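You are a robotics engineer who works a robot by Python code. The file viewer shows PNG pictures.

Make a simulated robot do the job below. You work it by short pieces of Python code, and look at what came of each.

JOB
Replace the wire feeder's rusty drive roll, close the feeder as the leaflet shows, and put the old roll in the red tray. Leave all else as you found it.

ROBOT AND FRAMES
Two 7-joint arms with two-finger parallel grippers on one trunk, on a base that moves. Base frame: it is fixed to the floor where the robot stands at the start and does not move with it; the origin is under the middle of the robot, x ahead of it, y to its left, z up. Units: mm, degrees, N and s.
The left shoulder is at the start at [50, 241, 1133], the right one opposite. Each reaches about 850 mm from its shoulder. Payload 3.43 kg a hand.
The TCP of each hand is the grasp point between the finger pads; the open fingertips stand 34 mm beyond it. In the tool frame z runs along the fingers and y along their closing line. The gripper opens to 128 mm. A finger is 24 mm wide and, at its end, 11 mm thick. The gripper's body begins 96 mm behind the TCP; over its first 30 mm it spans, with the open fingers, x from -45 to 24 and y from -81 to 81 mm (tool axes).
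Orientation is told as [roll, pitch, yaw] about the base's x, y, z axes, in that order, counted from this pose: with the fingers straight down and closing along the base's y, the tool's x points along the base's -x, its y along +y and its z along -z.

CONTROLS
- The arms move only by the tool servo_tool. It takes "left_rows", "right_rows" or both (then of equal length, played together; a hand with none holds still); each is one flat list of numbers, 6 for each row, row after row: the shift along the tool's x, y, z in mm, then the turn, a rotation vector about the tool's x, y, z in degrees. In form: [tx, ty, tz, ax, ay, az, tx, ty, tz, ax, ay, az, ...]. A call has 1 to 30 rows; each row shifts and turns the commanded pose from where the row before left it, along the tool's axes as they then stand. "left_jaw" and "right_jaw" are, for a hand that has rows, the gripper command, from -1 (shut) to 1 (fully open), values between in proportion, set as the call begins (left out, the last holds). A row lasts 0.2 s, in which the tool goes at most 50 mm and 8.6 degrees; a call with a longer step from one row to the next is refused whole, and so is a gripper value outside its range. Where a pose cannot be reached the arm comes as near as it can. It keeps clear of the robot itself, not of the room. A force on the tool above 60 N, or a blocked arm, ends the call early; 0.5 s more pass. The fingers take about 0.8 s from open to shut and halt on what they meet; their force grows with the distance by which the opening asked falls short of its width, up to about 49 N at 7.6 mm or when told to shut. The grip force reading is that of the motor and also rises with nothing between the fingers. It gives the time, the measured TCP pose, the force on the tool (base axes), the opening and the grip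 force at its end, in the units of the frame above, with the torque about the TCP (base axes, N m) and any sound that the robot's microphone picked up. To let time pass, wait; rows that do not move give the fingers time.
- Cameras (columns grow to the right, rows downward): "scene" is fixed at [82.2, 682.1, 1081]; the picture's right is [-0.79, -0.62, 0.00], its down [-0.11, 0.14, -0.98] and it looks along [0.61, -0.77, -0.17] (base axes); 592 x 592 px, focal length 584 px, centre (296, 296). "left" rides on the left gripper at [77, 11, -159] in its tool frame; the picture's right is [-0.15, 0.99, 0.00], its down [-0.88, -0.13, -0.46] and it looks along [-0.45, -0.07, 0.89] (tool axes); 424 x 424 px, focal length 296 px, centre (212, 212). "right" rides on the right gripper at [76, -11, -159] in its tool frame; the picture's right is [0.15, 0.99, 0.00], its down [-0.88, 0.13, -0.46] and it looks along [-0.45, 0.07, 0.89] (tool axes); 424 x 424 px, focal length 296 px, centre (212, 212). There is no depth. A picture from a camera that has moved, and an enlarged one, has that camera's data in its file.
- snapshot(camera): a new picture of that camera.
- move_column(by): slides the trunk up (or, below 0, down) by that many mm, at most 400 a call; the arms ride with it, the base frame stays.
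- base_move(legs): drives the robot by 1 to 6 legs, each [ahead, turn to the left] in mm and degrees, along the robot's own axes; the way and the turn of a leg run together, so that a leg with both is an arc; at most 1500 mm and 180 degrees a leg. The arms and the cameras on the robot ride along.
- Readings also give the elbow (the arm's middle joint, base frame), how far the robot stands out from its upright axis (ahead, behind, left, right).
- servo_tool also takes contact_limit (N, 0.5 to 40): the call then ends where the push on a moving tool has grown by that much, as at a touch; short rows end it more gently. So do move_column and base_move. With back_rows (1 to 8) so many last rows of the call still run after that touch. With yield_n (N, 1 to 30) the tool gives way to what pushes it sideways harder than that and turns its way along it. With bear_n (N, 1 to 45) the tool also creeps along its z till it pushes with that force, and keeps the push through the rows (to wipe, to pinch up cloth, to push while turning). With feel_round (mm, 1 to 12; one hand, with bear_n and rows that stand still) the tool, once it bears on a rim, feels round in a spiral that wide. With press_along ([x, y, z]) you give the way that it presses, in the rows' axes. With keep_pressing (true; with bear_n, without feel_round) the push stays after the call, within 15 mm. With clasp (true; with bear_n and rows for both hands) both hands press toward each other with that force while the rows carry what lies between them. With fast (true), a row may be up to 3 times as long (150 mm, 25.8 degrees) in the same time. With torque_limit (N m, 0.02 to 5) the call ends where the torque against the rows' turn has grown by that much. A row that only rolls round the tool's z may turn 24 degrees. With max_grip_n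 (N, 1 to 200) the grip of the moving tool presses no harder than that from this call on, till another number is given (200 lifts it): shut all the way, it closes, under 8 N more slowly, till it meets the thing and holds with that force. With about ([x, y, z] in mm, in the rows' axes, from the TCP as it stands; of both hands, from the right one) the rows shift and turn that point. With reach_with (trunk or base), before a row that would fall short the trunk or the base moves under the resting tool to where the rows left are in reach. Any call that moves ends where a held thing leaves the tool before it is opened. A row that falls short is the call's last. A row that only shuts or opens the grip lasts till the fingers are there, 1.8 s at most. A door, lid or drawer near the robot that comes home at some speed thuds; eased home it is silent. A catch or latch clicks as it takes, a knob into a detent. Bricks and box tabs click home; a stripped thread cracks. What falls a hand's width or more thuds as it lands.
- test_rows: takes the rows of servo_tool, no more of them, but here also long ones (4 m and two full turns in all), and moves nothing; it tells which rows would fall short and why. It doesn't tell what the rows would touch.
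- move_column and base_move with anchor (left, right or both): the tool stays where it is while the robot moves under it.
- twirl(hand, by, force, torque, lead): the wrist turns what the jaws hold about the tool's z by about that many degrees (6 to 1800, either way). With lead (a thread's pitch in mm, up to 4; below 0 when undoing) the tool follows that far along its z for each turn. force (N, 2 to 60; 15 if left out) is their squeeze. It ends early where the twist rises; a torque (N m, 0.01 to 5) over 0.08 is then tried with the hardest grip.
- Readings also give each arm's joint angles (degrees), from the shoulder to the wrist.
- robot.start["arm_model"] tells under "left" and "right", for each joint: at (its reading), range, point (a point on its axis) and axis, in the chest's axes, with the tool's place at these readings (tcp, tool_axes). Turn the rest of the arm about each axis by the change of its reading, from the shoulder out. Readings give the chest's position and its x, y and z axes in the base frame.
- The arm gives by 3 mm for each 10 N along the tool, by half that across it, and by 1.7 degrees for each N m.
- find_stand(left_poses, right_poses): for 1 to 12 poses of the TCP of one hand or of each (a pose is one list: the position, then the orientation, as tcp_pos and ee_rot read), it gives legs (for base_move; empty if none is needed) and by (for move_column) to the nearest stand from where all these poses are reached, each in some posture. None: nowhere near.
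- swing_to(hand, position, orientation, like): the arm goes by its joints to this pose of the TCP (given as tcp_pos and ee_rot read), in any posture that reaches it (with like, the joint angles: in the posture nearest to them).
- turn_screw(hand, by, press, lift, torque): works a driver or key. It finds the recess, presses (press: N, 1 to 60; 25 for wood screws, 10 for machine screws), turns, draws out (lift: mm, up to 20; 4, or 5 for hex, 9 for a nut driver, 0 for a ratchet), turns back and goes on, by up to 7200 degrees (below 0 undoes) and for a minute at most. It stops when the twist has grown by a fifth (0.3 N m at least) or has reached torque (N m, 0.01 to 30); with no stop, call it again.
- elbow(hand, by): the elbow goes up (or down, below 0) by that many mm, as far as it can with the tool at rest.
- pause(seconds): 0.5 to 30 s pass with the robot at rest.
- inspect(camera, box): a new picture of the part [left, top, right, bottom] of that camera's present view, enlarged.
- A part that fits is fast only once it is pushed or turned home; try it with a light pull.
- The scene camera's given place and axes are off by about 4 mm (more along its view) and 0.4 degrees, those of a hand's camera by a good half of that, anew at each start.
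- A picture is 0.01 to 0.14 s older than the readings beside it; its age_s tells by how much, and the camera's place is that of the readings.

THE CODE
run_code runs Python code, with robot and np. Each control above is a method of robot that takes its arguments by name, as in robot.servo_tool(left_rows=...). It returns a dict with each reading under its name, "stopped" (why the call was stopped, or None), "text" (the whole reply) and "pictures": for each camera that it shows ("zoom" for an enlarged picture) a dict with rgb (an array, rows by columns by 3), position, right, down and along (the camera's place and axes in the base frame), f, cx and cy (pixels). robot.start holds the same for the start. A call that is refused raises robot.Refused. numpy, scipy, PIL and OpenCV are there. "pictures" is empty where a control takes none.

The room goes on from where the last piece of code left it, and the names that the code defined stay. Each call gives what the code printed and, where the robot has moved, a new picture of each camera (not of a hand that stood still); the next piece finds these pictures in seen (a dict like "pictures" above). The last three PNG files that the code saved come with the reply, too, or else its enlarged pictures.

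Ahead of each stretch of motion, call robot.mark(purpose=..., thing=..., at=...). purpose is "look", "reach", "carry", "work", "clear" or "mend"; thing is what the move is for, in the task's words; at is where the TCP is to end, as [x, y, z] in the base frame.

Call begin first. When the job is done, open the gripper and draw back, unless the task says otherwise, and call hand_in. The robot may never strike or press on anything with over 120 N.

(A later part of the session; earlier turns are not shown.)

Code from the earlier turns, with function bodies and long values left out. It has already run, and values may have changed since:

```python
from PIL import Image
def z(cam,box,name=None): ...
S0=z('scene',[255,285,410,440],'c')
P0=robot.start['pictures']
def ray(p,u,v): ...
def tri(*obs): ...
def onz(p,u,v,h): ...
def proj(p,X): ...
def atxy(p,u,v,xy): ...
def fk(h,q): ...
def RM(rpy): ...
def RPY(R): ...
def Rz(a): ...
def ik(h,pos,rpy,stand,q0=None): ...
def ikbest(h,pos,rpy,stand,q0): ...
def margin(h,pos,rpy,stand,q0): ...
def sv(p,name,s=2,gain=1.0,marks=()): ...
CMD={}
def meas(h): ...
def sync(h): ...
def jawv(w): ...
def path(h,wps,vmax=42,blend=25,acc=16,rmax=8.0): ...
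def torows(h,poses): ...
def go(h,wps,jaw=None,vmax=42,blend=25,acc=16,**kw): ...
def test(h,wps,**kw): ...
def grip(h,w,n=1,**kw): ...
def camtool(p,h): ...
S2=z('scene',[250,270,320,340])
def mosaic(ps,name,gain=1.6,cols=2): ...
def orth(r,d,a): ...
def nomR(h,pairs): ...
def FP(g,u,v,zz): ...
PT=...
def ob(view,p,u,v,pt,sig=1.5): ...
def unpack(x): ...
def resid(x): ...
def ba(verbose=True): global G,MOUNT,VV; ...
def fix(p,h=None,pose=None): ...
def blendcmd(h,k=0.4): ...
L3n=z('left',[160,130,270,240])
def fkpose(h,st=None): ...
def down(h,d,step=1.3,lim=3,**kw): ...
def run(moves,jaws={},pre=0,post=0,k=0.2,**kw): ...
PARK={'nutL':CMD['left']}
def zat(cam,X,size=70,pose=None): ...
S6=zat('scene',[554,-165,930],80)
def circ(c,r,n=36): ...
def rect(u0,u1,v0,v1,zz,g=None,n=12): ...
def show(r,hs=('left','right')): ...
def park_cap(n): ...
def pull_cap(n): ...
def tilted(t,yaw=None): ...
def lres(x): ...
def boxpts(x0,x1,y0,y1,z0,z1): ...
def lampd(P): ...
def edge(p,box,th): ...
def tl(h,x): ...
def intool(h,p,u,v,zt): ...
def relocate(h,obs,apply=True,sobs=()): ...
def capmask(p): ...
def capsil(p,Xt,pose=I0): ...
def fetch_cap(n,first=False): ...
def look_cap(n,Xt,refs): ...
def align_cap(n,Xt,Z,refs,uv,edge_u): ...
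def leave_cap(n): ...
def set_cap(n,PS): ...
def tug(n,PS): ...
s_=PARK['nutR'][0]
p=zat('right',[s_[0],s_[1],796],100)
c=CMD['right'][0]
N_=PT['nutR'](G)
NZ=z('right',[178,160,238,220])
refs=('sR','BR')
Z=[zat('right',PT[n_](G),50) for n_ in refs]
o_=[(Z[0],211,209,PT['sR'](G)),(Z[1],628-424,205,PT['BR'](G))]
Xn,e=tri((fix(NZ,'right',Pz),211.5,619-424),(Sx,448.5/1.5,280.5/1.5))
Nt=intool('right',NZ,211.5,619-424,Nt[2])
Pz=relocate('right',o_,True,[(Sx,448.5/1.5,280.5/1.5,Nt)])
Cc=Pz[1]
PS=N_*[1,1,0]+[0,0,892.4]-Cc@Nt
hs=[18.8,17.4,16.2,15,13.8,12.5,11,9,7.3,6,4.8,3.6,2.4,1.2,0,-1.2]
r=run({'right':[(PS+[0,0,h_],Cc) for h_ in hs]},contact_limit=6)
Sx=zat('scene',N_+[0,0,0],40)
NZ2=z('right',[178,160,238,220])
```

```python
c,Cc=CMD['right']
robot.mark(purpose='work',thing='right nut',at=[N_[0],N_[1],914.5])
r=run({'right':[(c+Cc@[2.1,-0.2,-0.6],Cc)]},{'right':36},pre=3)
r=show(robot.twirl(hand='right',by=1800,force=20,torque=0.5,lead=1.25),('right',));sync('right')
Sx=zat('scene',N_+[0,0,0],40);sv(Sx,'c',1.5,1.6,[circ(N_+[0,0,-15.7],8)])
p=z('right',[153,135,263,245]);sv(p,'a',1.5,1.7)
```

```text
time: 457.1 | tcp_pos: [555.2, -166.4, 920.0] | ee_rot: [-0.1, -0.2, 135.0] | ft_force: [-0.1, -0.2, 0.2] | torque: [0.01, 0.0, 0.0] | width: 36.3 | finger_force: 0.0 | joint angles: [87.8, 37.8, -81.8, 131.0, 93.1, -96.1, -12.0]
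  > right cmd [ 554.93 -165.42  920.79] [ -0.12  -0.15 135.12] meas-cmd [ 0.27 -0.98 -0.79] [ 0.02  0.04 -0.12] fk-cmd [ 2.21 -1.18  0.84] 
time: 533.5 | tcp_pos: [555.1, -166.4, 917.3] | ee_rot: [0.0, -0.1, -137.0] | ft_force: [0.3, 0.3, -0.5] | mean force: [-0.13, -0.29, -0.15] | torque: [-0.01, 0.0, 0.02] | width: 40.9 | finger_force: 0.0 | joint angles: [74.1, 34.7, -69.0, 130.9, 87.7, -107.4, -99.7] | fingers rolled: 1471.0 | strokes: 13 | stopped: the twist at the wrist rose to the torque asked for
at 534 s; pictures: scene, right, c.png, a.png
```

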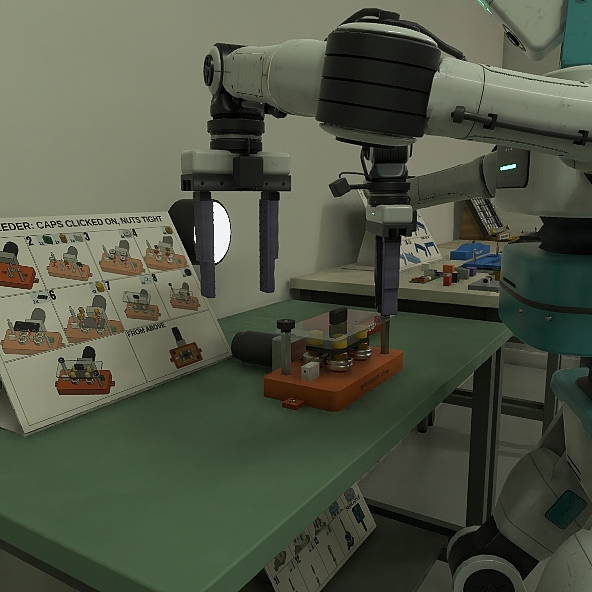

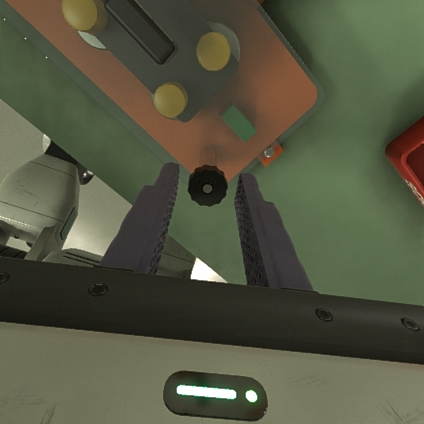

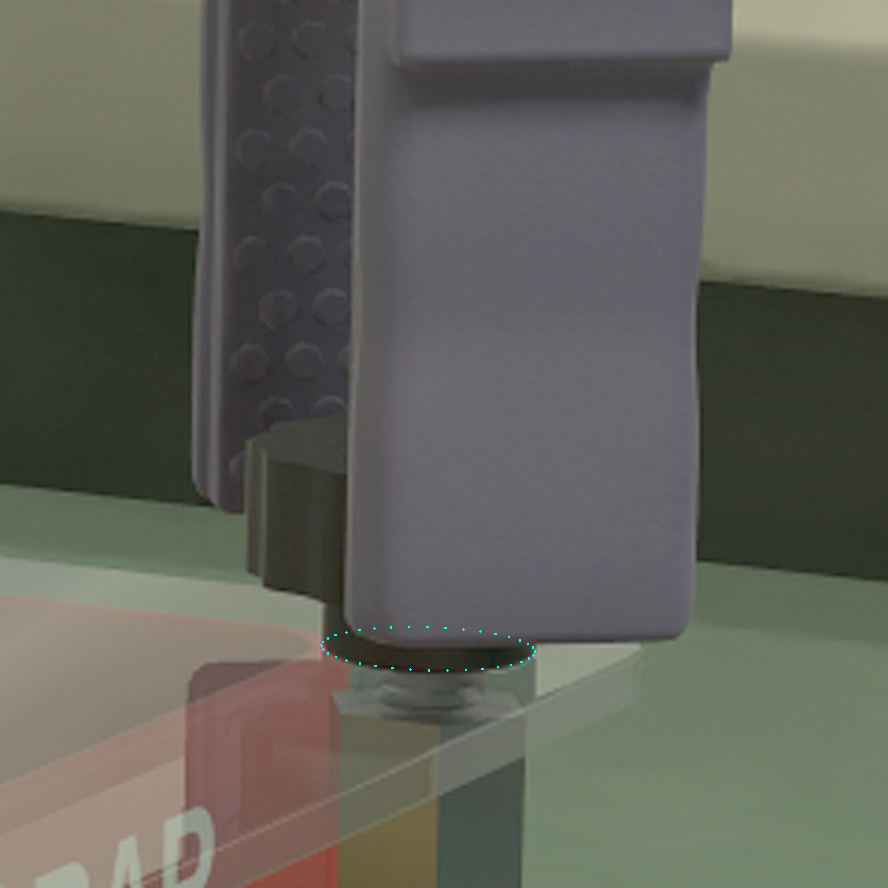

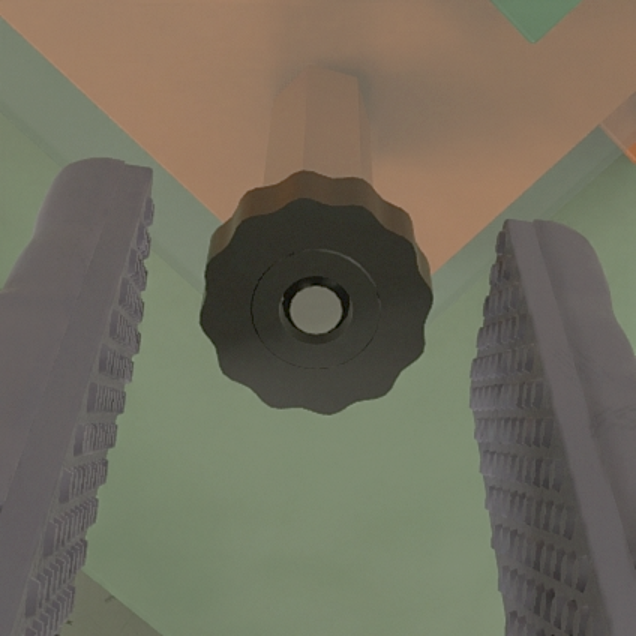

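```python
c=CMD['right'][0]
robot.mark(purpose='clear',thing='right nut',at=[635,-295,985])
r=go('right',[(c+[0,0,55],),([635,-295,985],)],jaw=70,blend=22,acc=12)
F0=z('scene',[255,285,410,440]);mosaic([S0,F0],'a',1.4)
def rebox(p):
    s=p['f']/583.9;l=round(296-p['cx']/s);t=round(296-p['cy']/s);n=round(592/s);return z('scene',[l,t,l+n,t+n])
def crop(p,u,v): return dict(rgb=np.array(Image.fromarray(p['rgb'][v-70:v+80,u-110:u+110]).resize((660,450),Image.BICUBIC)))
mosaic([crop(S2,303,475),crop(rebox(S2),303,475),crop(S6,292,495),crop(rebox(S6),292,495)],'b',1.7)
mosaic([P0['scene'],robot.snapshot(camera='scene')['pictures']['scene']],'c',1.2)
```

```text
time: 535.5 | tcp_pos: [633.7, -295.6, 984.1] | ee_rot: [0.0, -0.1, -136.9] | ft_force: [0.8, 0.3, 0.1] | torque: [0.01, 0.01, -0.03] | width: 70.1 | finger_force: 0.1 | joint angles: [91.2, 68.9, -70.6, 133.1, 104.8, -104.6, -127.0]
  > right cmd [ 635. -295.  985.] [   0.    -0.1 -137. ] meas-cmd [-1.3 -0.6 -0.9] [-0.  -0.   0.1] fk-cmd [-0.3  -1.25 -0.44]
at 536 s; pictures: scene, right, a.png, b.png, c.png
```

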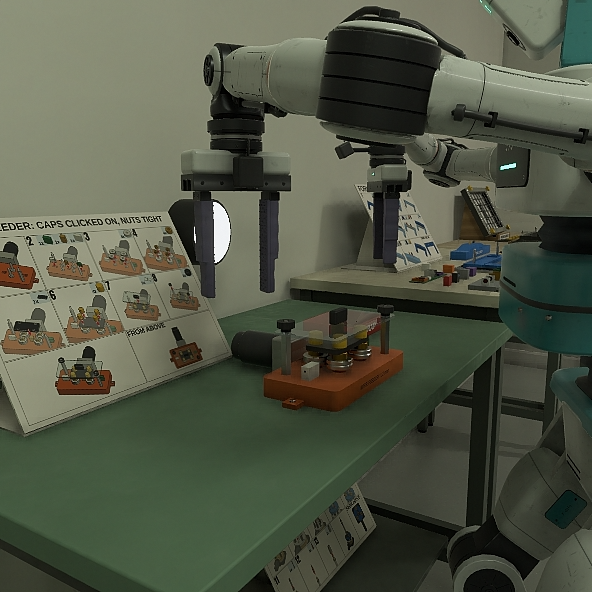

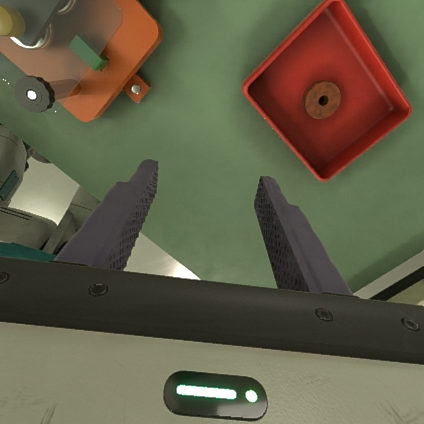

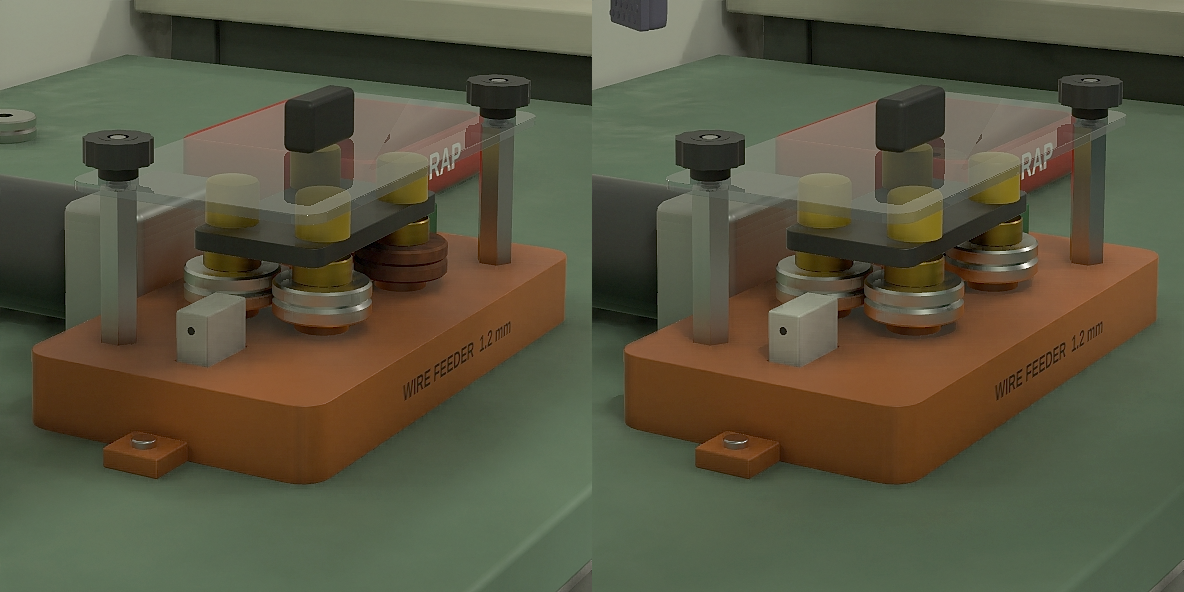

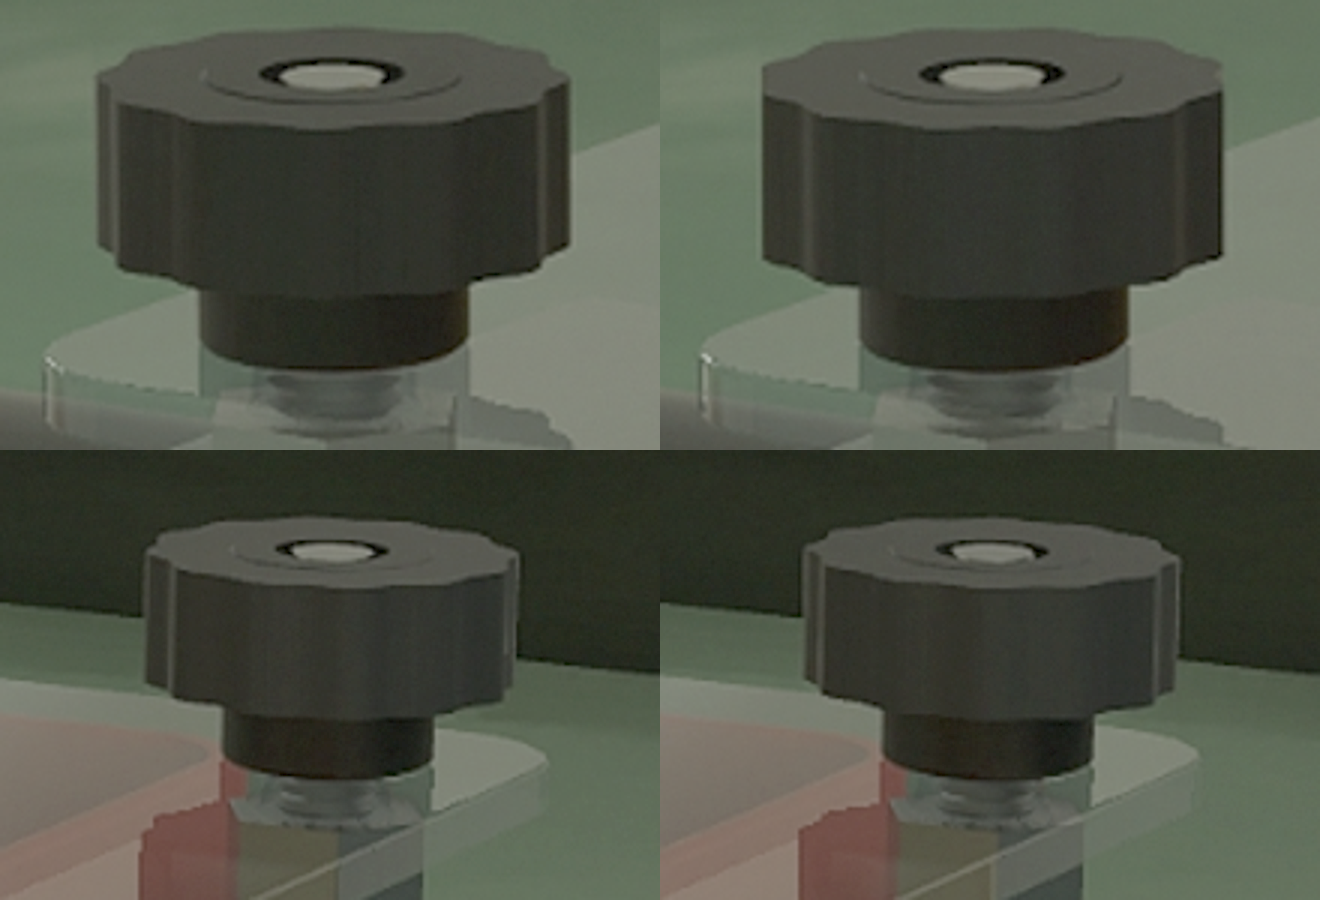

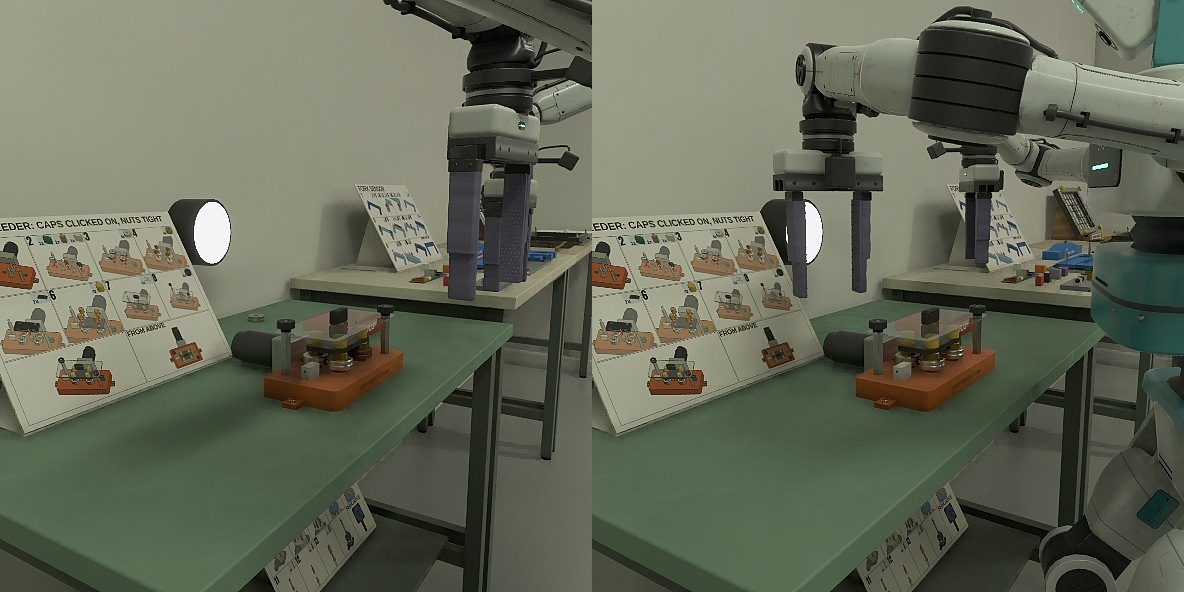

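Request:
hand_in()

```text
Handed in.
```

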